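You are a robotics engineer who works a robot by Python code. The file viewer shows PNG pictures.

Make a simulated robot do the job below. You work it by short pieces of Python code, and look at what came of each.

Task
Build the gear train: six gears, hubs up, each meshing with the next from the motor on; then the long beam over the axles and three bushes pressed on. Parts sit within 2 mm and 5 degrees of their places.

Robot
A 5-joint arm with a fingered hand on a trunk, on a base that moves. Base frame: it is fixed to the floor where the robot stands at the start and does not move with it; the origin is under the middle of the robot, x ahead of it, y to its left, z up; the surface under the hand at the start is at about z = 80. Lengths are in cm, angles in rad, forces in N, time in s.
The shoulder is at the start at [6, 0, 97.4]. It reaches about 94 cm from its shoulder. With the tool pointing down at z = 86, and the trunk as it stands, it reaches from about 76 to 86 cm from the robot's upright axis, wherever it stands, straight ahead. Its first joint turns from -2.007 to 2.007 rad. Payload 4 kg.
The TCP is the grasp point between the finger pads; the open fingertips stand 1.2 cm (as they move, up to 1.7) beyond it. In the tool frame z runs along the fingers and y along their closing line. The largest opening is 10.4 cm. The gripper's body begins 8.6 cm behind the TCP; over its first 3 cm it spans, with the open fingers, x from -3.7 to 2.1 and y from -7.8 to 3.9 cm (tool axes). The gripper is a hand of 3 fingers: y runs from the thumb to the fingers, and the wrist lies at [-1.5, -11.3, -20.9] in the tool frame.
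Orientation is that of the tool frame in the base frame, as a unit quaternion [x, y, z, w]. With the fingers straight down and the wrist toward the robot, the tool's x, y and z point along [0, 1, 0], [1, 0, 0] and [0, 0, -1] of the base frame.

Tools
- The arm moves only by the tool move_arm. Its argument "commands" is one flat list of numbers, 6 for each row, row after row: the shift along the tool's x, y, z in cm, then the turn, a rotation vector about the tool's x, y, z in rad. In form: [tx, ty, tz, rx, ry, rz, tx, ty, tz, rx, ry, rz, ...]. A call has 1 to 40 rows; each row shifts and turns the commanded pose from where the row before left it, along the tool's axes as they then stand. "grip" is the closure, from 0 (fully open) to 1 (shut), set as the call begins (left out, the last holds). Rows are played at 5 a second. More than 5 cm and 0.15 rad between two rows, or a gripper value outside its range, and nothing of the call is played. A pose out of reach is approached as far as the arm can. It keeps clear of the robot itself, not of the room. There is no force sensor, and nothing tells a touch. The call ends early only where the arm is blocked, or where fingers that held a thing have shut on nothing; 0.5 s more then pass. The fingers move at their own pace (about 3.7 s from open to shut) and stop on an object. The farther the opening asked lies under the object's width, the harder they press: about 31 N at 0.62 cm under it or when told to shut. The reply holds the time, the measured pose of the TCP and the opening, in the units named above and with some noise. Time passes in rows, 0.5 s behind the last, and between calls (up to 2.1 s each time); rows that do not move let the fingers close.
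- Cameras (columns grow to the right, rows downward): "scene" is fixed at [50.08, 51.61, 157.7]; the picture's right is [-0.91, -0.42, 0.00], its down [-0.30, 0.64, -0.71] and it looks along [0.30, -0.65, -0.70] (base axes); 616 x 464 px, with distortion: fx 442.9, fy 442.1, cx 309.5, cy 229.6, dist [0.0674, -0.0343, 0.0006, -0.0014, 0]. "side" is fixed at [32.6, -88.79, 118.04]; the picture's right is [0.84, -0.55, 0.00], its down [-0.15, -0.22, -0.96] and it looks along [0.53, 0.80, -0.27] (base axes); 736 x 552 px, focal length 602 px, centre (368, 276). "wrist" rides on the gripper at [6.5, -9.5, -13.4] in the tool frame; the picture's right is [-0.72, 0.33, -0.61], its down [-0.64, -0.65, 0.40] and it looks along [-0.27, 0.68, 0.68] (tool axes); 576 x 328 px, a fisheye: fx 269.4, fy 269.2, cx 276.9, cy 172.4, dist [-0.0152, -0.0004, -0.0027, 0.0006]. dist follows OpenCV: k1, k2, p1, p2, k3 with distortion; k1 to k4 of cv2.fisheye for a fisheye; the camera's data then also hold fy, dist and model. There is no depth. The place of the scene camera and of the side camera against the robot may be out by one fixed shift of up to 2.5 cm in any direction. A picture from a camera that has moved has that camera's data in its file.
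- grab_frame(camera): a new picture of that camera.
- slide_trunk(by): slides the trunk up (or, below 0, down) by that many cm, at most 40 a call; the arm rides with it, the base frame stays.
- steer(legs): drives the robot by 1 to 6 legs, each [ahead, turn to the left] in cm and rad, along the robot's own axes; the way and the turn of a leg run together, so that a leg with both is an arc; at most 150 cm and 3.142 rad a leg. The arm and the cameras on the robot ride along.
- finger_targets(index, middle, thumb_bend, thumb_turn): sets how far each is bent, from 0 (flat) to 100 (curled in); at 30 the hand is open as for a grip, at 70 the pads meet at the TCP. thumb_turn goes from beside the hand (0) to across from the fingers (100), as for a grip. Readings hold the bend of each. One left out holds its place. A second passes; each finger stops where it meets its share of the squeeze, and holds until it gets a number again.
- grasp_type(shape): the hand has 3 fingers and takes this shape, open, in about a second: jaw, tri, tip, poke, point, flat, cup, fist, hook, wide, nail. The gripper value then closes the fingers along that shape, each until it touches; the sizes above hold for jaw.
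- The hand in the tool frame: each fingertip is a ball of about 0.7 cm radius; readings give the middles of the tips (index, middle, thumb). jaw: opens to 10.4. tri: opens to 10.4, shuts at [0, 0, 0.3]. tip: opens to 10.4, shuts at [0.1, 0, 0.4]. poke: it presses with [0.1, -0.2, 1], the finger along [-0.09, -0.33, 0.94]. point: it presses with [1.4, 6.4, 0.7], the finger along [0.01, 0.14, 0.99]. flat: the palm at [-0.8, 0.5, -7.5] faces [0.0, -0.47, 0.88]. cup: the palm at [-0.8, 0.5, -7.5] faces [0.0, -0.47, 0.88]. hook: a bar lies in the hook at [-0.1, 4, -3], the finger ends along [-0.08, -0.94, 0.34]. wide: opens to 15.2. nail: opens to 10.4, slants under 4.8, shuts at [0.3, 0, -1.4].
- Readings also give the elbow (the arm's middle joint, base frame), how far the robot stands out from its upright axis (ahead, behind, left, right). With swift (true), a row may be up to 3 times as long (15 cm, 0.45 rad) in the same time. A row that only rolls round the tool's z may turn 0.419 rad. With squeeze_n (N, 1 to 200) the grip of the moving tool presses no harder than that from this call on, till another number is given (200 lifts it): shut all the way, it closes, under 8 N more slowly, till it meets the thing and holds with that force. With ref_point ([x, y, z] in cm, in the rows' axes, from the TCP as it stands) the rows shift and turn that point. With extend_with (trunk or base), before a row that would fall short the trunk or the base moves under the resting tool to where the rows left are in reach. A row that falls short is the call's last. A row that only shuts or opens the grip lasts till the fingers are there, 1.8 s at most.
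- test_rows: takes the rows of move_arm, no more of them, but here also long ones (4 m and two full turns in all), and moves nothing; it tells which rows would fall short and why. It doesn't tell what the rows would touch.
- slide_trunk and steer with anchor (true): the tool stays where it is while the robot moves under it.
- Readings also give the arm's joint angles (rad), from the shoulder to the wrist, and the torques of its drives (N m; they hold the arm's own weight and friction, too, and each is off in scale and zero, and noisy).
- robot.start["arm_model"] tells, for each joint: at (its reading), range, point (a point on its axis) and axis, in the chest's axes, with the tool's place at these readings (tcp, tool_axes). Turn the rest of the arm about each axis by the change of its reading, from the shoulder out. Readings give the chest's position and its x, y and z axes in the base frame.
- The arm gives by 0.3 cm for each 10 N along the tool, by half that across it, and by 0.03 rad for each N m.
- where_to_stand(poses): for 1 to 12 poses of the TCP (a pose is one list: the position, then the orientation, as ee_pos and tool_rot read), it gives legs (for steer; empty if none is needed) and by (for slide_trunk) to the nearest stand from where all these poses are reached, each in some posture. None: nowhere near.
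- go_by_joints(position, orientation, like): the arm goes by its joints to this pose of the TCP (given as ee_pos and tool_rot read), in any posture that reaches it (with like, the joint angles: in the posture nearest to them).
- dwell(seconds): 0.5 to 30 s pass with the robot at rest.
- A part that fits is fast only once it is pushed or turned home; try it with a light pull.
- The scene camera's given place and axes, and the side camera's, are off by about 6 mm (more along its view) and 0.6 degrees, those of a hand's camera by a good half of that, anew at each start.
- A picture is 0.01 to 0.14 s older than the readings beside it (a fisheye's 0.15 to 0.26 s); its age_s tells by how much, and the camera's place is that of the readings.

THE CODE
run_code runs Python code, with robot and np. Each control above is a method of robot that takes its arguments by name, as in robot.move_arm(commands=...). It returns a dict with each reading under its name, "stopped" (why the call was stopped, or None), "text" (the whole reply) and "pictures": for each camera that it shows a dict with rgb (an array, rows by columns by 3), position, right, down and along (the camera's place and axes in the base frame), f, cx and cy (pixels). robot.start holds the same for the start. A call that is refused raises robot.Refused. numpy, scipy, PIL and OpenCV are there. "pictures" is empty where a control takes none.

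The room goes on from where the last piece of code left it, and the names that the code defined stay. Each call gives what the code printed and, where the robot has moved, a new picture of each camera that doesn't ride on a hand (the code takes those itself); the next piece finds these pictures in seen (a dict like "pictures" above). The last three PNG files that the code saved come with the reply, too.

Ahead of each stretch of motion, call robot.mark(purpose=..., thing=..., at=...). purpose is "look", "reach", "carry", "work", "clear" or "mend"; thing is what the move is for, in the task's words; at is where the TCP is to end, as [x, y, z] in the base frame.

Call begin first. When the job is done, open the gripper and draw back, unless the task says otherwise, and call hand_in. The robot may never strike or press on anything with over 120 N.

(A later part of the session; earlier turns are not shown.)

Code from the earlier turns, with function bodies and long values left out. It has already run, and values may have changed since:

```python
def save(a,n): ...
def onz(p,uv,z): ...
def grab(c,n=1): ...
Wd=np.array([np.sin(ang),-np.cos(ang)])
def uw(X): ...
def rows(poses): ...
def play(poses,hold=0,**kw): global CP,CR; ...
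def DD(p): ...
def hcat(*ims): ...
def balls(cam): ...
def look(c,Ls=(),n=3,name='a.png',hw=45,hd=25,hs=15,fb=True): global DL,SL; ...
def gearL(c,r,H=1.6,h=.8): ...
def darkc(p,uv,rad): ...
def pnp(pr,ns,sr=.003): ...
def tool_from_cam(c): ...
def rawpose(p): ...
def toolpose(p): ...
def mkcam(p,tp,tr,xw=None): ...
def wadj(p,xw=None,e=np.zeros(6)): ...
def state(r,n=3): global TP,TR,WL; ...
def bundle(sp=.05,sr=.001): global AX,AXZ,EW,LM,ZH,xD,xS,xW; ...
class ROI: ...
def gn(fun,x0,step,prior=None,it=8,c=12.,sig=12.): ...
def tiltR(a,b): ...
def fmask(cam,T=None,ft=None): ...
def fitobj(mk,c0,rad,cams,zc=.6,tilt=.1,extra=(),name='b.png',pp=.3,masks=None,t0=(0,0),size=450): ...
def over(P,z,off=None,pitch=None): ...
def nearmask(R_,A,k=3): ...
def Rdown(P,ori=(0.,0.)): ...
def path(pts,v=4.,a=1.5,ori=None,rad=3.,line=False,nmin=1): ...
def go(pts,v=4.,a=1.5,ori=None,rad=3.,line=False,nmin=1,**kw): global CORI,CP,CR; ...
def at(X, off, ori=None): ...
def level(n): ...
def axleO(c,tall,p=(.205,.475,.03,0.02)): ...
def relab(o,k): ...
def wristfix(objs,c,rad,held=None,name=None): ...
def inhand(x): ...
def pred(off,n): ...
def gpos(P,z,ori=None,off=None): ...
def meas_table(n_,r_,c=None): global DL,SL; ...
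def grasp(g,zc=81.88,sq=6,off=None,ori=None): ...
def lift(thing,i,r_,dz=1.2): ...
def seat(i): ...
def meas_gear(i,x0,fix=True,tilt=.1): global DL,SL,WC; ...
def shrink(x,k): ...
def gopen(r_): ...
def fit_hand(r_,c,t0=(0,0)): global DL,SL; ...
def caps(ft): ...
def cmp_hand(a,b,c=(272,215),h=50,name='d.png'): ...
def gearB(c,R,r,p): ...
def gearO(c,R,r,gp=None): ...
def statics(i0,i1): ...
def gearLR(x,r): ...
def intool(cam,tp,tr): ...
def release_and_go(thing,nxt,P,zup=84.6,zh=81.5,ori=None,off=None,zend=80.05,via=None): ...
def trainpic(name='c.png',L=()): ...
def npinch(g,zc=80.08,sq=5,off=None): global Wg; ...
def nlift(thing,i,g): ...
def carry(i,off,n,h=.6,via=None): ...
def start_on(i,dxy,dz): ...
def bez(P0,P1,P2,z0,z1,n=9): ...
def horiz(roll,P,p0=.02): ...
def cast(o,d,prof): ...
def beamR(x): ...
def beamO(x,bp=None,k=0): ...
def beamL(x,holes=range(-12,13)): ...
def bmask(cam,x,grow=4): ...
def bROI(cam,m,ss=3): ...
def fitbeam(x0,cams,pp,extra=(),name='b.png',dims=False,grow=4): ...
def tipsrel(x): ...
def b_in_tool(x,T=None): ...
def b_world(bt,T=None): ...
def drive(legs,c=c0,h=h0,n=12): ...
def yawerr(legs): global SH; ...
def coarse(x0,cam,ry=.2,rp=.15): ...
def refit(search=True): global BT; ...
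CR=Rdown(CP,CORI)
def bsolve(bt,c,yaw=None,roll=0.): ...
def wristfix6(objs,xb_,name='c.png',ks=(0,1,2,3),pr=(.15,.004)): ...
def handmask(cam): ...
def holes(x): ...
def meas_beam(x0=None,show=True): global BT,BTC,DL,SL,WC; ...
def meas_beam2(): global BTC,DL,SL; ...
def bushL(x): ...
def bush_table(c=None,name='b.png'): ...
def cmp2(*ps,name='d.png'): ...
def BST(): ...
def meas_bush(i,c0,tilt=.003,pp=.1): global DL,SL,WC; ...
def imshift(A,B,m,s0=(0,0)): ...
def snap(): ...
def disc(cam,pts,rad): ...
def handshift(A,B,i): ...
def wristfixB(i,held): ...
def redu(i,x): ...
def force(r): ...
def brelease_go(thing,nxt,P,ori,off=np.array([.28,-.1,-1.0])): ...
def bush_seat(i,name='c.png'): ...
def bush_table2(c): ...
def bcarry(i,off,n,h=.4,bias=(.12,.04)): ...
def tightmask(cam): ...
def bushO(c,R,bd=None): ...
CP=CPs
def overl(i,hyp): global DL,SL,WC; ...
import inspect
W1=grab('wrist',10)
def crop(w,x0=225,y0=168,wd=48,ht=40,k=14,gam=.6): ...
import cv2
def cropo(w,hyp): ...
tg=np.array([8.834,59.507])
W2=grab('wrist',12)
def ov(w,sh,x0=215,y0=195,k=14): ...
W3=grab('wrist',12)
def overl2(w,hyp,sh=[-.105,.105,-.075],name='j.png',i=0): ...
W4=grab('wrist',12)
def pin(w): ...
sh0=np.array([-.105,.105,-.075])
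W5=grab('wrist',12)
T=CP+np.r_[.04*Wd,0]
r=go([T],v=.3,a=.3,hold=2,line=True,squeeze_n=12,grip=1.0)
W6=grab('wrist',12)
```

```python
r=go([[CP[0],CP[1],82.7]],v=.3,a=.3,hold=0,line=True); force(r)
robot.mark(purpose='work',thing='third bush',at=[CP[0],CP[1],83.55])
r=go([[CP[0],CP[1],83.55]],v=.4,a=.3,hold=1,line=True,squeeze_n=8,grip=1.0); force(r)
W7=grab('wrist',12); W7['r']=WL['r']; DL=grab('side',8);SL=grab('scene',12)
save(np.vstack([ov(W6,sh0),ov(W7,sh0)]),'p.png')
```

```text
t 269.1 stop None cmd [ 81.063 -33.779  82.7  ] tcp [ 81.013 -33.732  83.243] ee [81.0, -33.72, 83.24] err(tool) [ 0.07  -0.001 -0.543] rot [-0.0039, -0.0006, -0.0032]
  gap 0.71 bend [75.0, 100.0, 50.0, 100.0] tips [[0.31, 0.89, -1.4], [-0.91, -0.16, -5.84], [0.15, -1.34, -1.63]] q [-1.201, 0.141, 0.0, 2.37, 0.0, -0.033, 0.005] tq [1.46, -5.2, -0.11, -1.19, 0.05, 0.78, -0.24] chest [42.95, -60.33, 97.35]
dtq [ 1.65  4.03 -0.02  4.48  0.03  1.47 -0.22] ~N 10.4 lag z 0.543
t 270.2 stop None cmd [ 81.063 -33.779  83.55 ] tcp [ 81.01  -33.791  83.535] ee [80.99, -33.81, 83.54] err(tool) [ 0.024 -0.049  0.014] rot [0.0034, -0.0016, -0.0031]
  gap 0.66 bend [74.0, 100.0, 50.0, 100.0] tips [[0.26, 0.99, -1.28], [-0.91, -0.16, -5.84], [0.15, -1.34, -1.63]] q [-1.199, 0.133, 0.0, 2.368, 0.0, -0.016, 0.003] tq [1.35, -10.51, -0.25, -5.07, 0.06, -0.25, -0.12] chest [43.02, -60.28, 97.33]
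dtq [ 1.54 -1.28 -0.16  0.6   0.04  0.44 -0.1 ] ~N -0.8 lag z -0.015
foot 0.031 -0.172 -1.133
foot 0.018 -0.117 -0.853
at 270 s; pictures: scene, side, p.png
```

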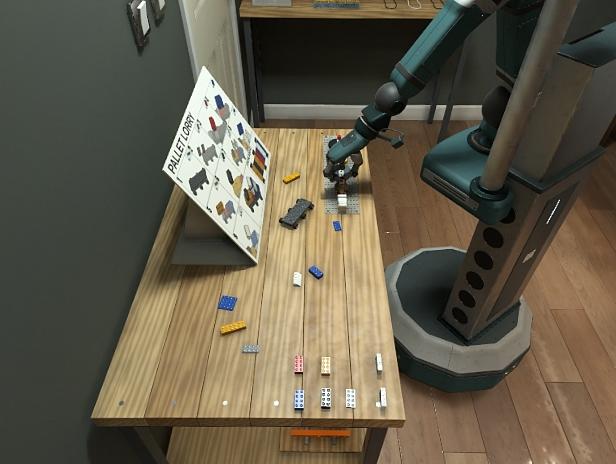

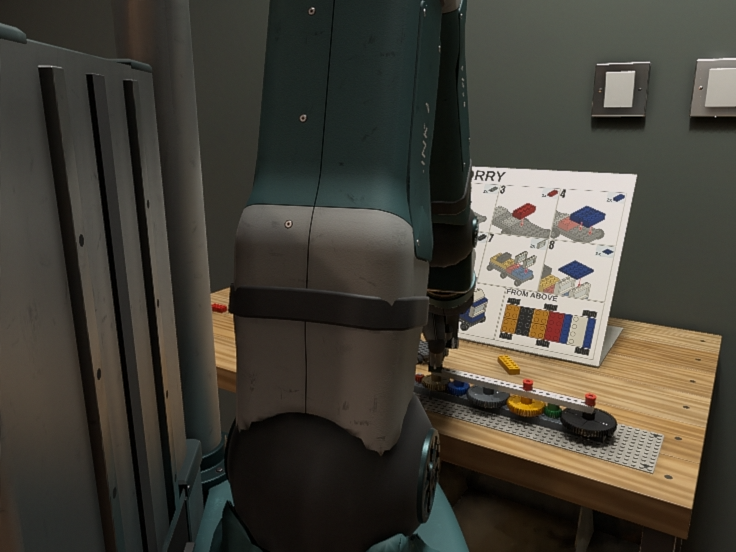

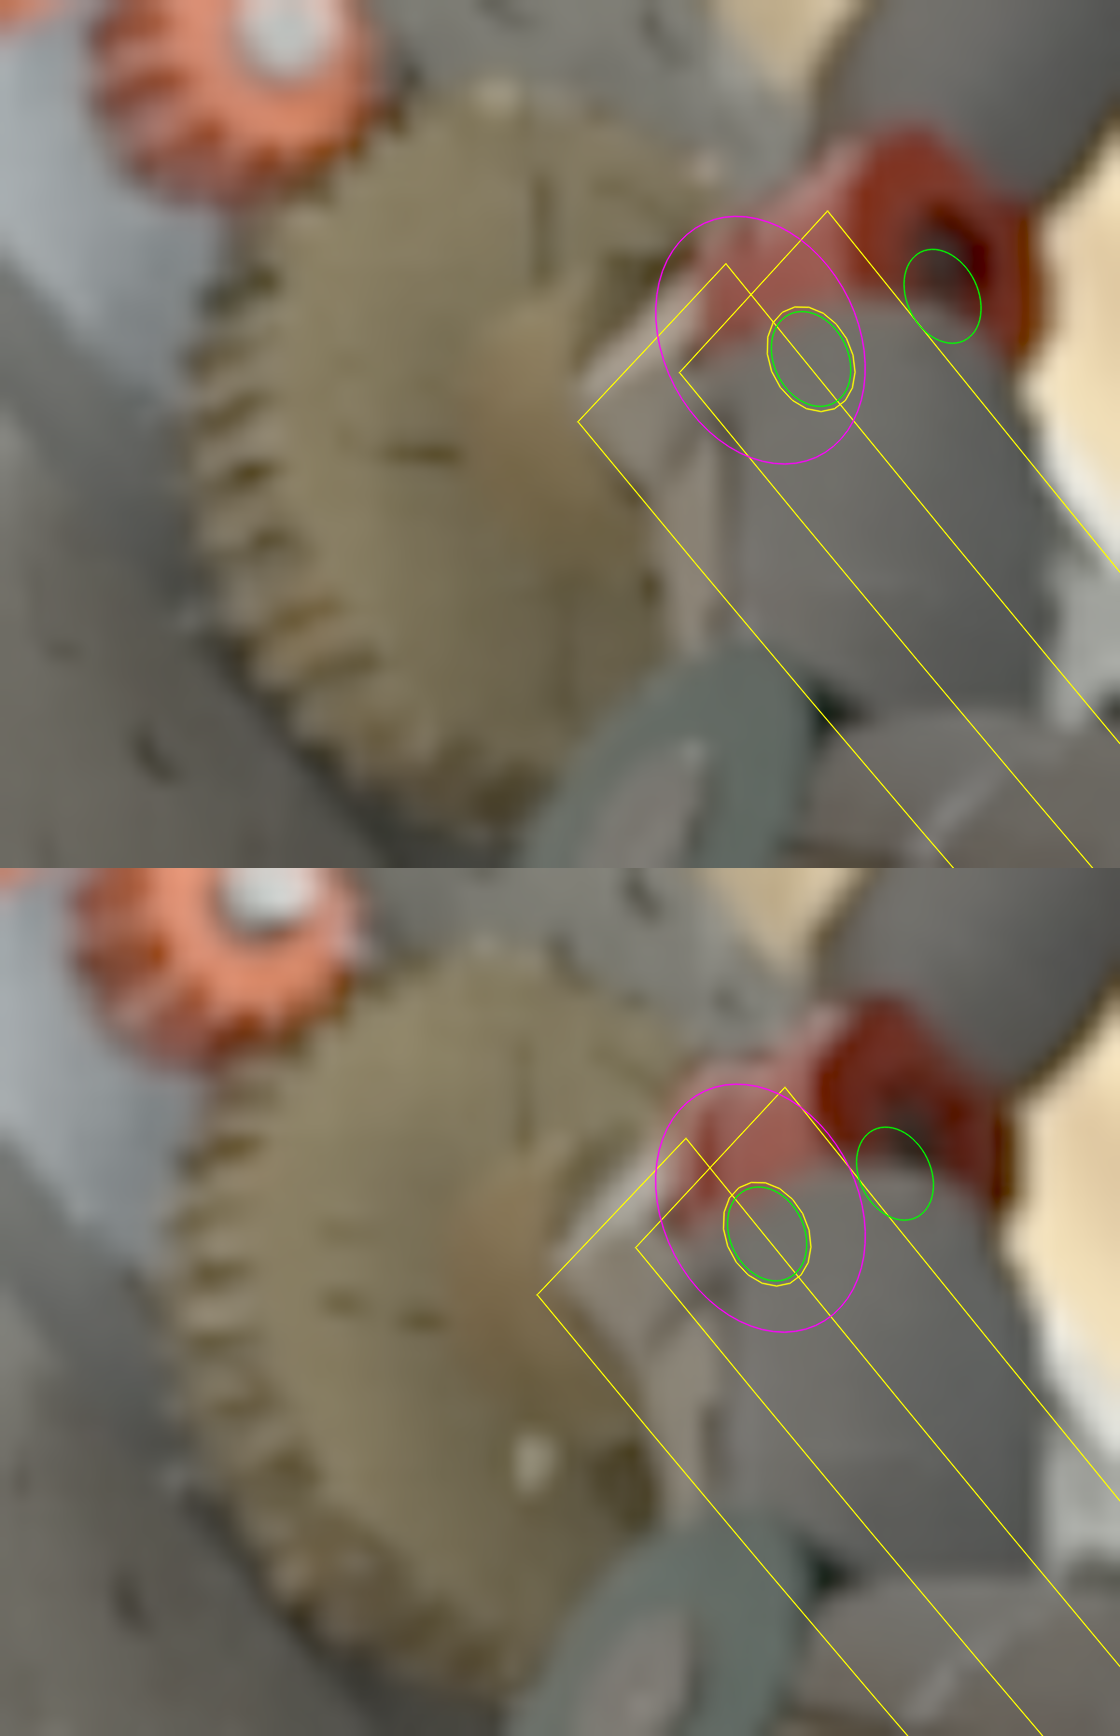

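```python
robot.mark(purpose='work',thing='third bush',at=[CP[0],CP[1],83.72])
r=go([[CP[0],CP[1],83.72]],v=.2,a=.2,hold=0,line=True); force(r)
W8=grab('wrist',12); W8['r']=WL['r']
save(np.vstack([ov(W7,sh0),ov(W8,sh0)]),'p.png')
```

```text
t 270.8 stop None cmd [ 81.063 -33.779  83.72 ] tcp [ 81.025 -33.894  83.535] ee [81.03, -33.92, 83.53] err(tool) [-0.065 -0.105  0.184] rot [0.005, -0.0014, -0.0032]
  gap 0.62 bend [75.0, 100.0, 50.0, 100.0] tips [[0.33, 0.88, -1.31], [-0.91, -0.16, -5.84], [0.24, -1.28, -1.5]] q [-1.199, 0.133, 0.0, 2.367, 0.0, -0.012, 0.003] tq [0.83, -11.61, -0.33, -6.31, 0.06, -0.85, -0.04] chest [43.01, -60.29, 97.34]
dtq [ 1.02 -2.38 -0.24 -0.64  0.04 -0.16 -0.02] ~N -3.7 lag z -0.185
foot 0.018 -0.117 -0.853
foot -0.01 -0.018 -0.853
at 271 s; pictures: scene, side, p.png
```

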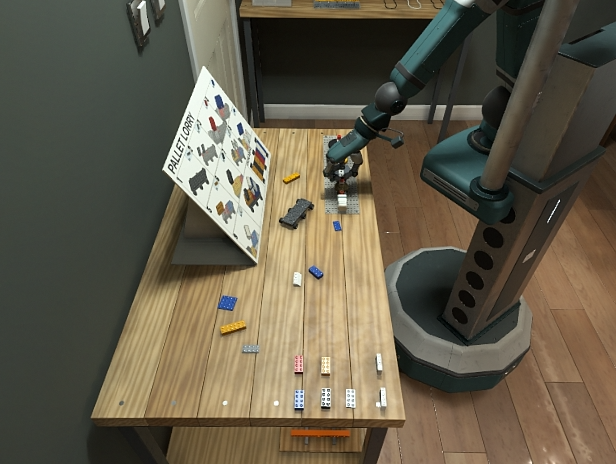

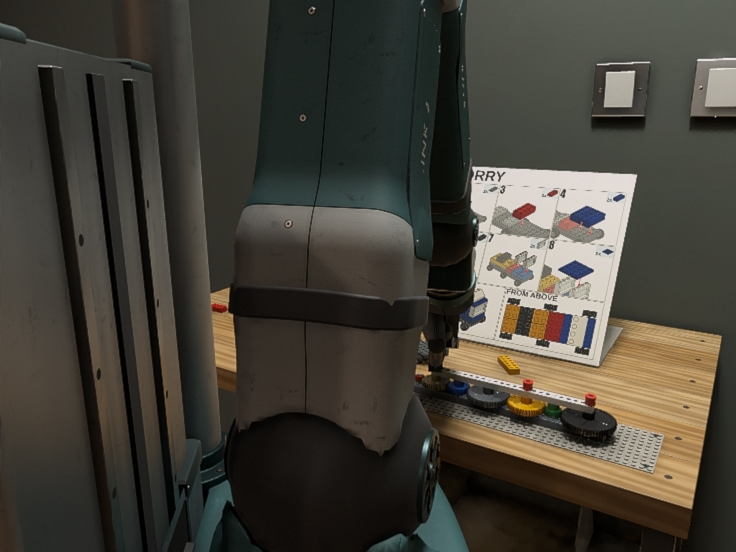

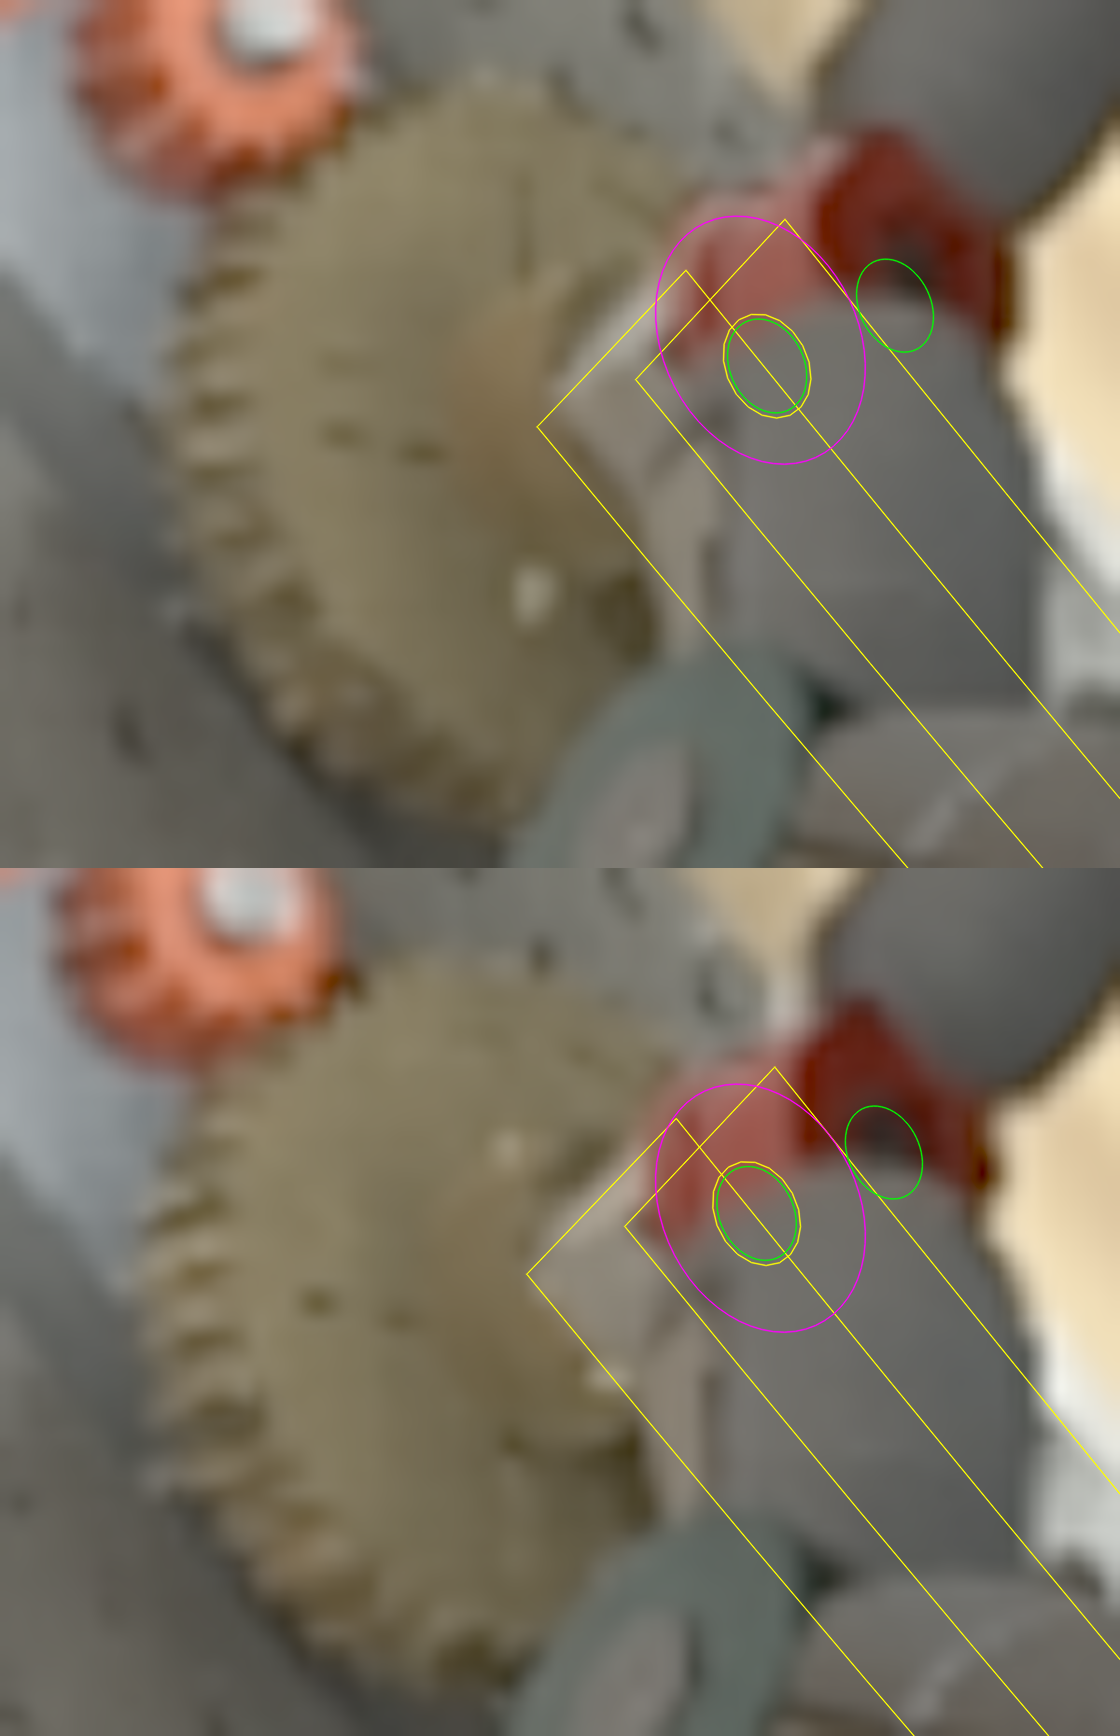

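```python
T=np.r_[CP[:2],96.]
P=[(CP-[0,0,.1],CR.copy()),(CP-[0,0,.1],CR.copy())]+path([T],v=2.,a=.35,line=True)
t=robot.test_rows(commands=rows(P)); print(t['text'] if isinstance(t,dict) else t)
```

```text
every row is in reach
fingertips at the last pose, as now bent (base frame): [[81.5, -33.1, 97.4], [81.4, -34.8, 101.9], [79.9, -34.6, 97.5]]
at 271 s; pictures: scene, side
```

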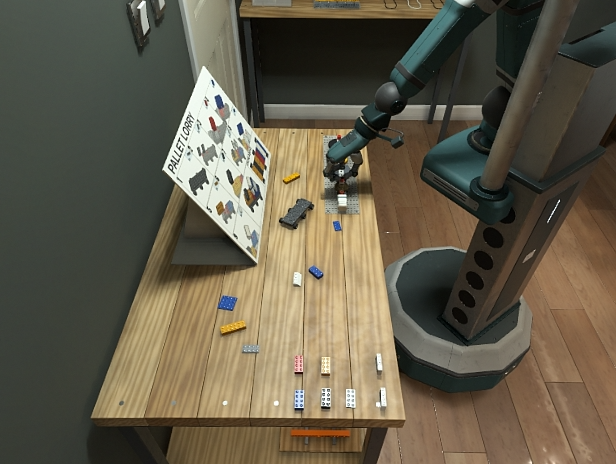

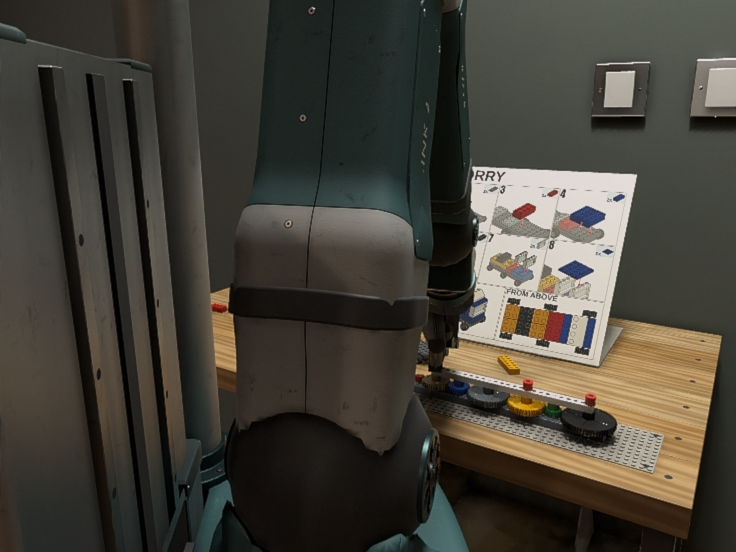

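```python
T=np.r_[CP[:2],98.]
P=[(CP-[0,0,.1],CR.copy()),(CP-[0,0,.08],CR.copy())]+path([T],v=2.,a=.35,line=True)
t=robot.test_rows(commands=rows(P)); tx=t['text'] if isinstance(t,dict) else t; print(tx)
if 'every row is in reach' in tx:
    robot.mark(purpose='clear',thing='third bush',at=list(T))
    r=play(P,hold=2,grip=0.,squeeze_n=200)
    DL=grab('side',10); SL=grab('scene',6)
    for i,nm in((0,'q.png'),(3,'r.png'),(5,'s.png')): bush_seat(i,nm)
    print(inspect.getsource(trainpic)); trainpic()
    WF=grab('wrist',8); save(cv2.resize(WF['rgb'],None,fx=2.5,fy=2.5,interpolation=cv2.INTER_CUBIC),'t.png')
```

```text
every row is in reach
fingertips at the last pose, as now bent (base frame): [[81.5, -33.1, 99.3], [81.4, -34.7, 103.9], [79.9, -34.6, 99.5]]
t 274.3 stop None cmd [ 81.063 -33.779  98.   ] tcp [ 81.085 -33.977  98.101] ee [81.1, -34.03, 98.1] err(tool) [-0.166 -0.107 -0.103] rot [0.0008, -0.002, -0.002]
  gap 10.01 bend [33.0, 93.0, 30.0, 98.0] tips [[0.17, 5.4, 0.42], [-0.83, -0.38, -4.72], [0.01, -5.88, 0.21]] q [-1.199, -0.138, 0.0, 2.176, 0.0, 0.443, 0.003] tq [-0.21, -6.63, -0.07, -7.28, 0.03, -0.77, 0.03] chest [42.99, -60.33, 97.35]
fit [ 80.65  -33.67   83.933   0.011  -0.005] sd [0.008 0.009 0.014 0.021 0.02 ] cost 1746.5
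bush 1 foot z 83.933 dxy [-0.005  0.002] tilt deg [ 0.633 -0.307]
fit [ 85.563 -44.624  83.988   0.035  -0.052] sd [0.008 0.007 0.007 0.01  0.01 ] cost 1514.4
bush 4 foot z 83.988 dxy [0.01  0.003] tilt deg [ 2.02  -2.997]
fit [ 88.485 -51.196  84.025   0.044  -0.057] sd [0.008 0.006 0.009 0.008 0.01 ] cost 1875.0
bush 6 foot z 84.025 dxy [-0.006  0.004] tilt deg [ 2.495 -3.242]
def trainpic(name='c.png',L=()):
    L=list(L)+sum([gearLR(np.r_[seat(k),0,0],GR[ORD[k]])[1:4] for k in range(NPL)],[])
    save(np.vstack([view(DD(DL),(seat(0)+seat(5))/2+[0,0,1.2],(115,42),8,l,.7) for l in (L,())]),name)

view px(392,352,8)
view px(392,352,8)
at 274 s; pictures: scene, side, s.png, c.png, t.png
```

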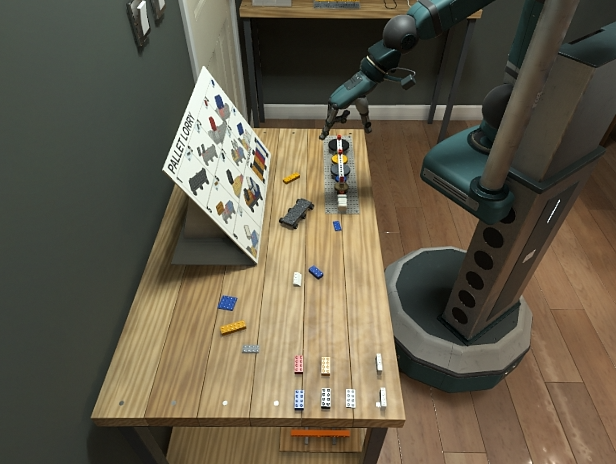

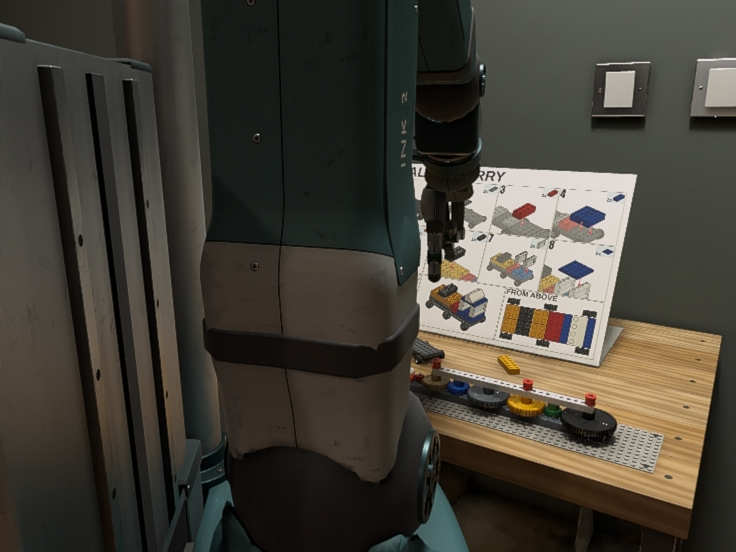

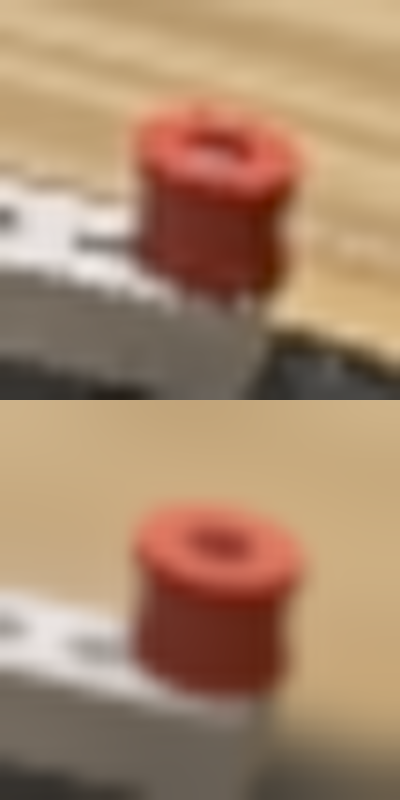

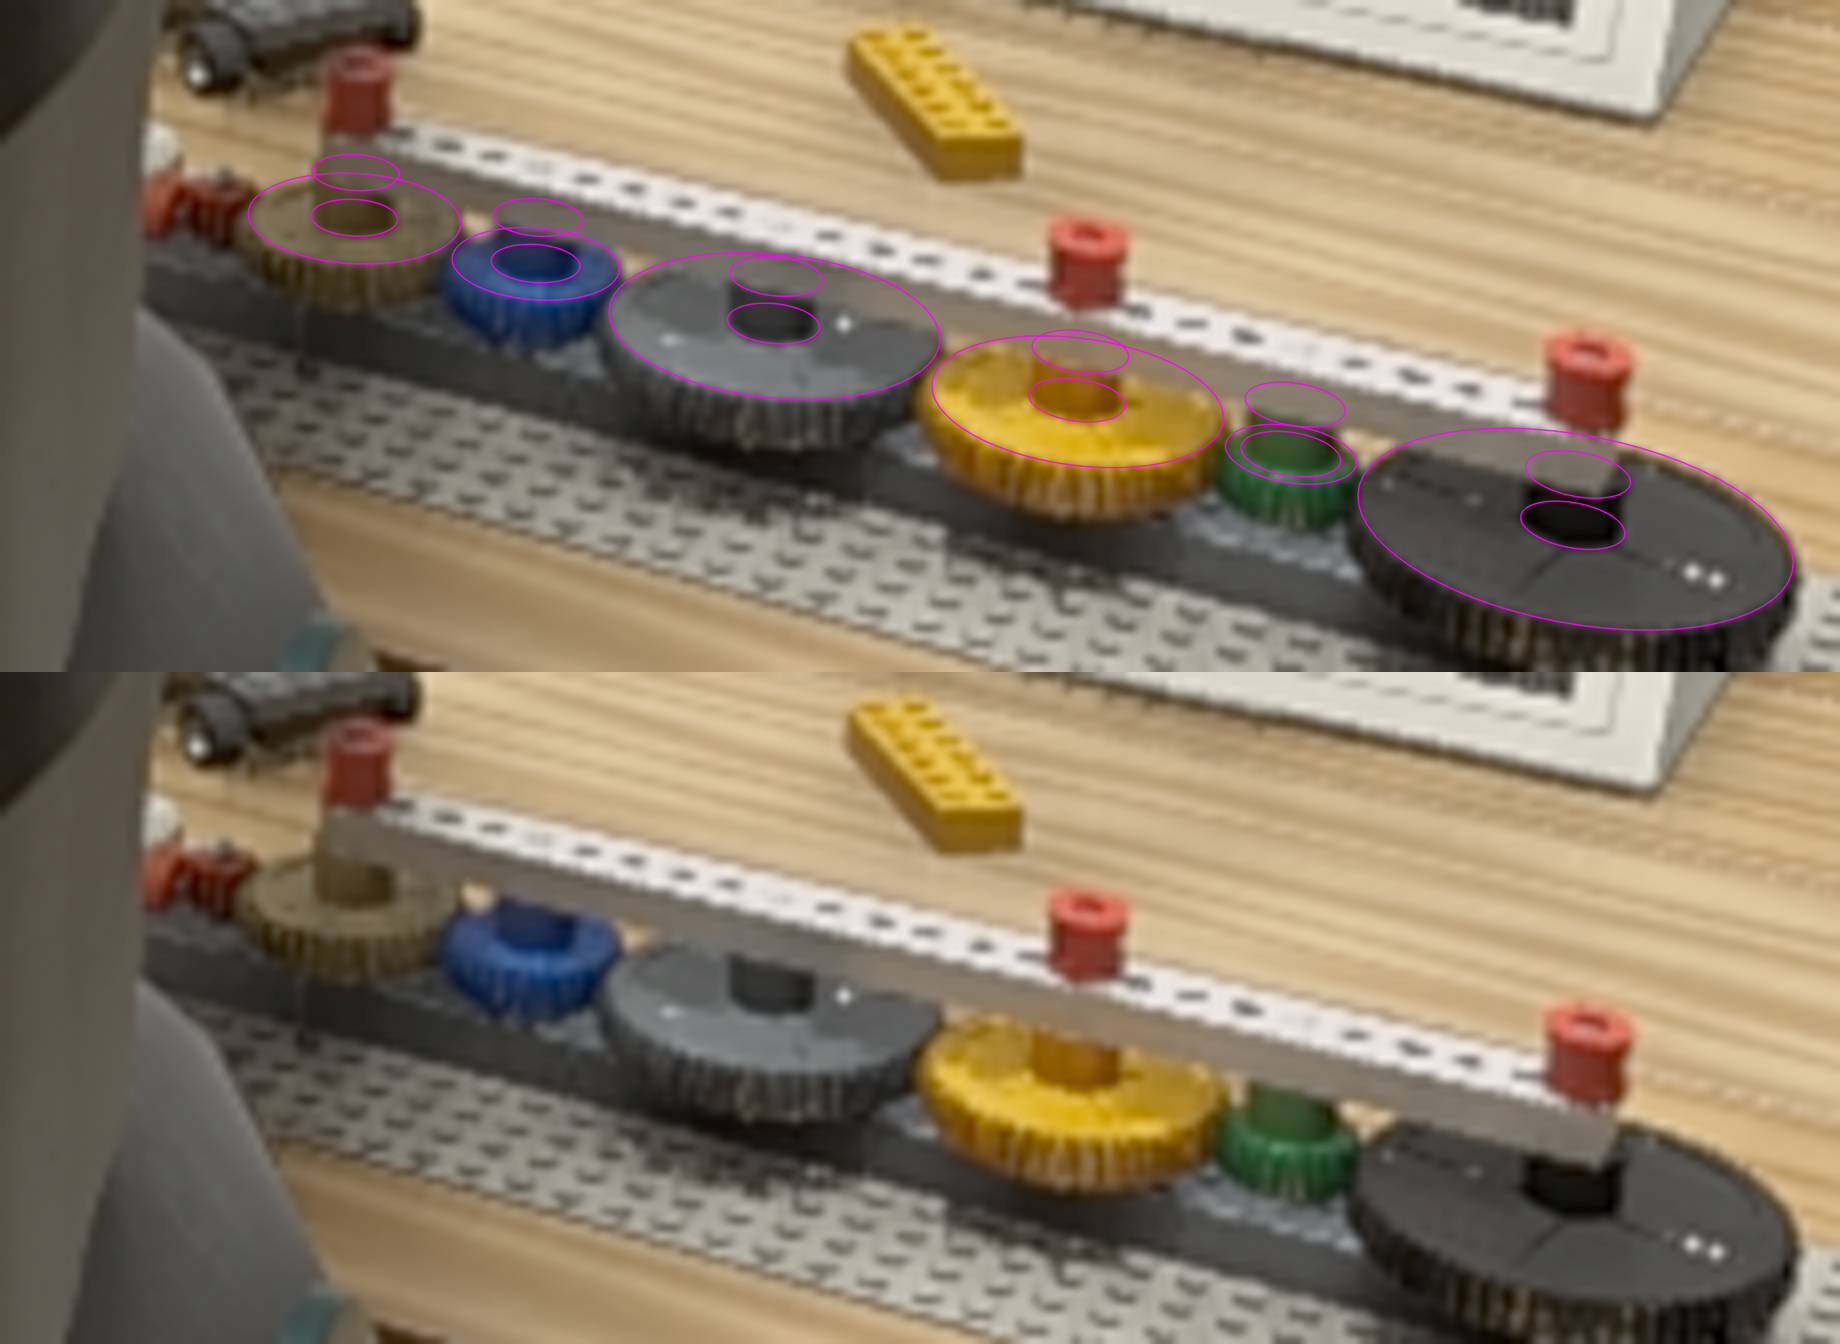

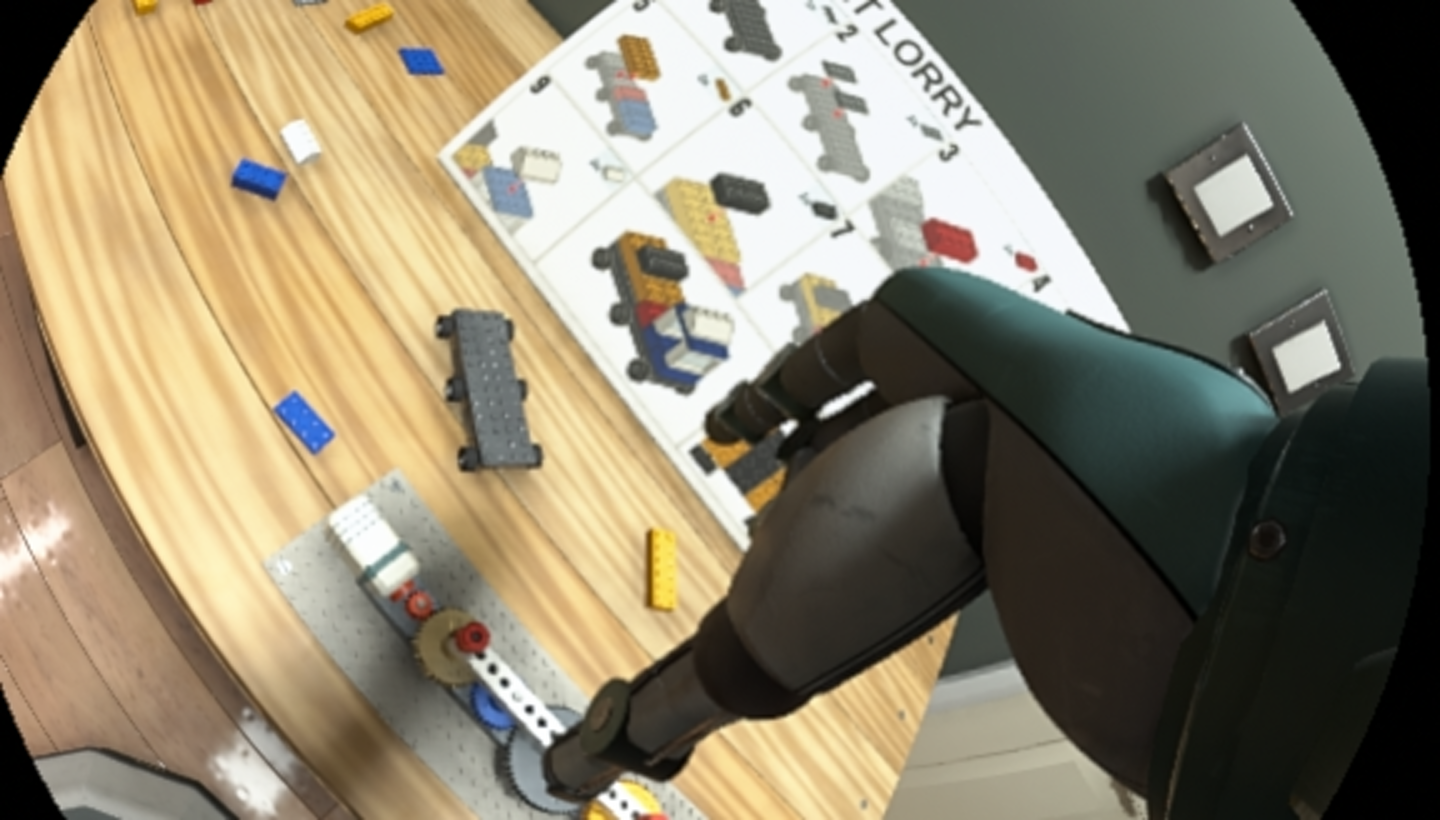

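```python
D=DD(DL)
for i in (0,3,5):
    c=np.r_[AX[i][:2],83.92]
    x=fitobj(lambda c,R:bushO(c,R),c,1.,[D],zc=.5,extra=BST(),tilt=.001,pp=[.01,.01,.3],size=400,masks=[np.zeros(D['rgb'].shape[:2],bool)],name='q.png'); print(i+1,'foot over beam top',round(x[2]-83.88,3))
s0=robot.start['pictures']['scene']['rgb']; s1=SL['rgb']
save(hcat(*[cv2.resize(s[50:440,80:420],None,fx=2.6,fy=2.6,interpolation=cv2.INTER_CUBIC) for s in (s0,s1)]),'u.png')
```

```text
fit [ 80.652 -33.669  83.933   0.     -0.   ] sd [0.008 0.008 0.011 0.001 0.001] cost 1746.9
1 foot over beam top 0.053
fit [ 85.557 -44.627  83.965   0.     -0.   ] sd [0.007 0.006 0.006 0.001 0.001] cost 1528.1
4 foot over beam top 0.085
fit [ 88.499 -51.189  83.992  -0.     -0.   ] sd [0.008 0.006 0.006 0.001 0.001] cost 1884.9
6 foot over beam top 0.112
at 274 s; pictures: q.png, u.png
```

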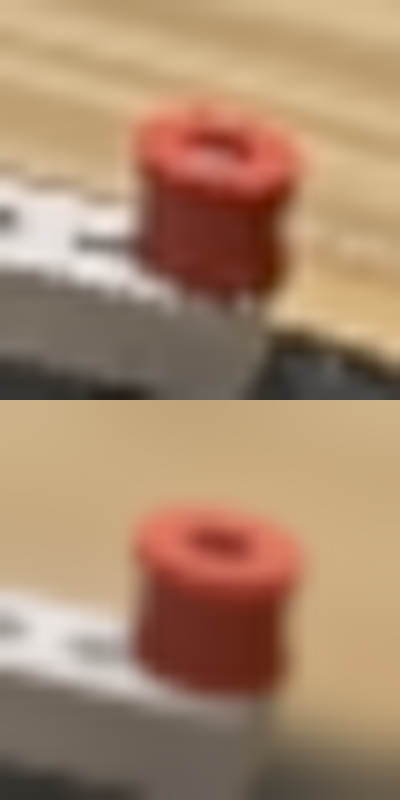

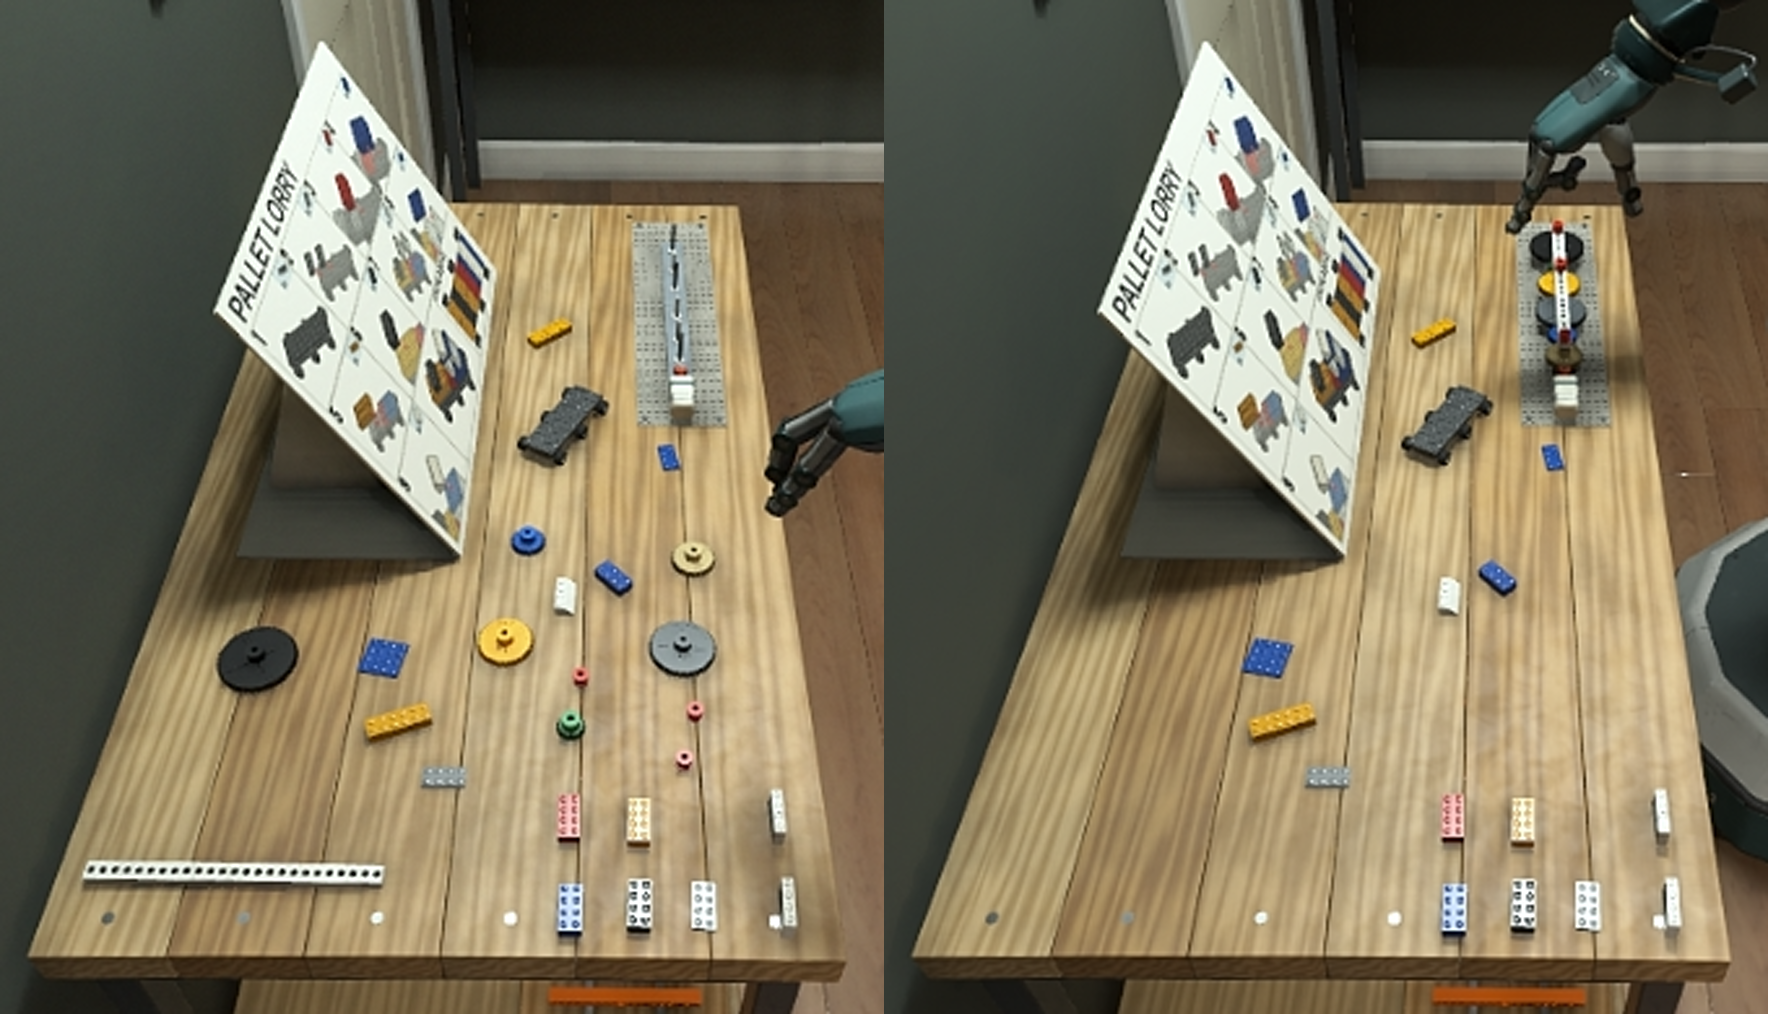

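Request:
hand_in()

```text
Handed in.
```

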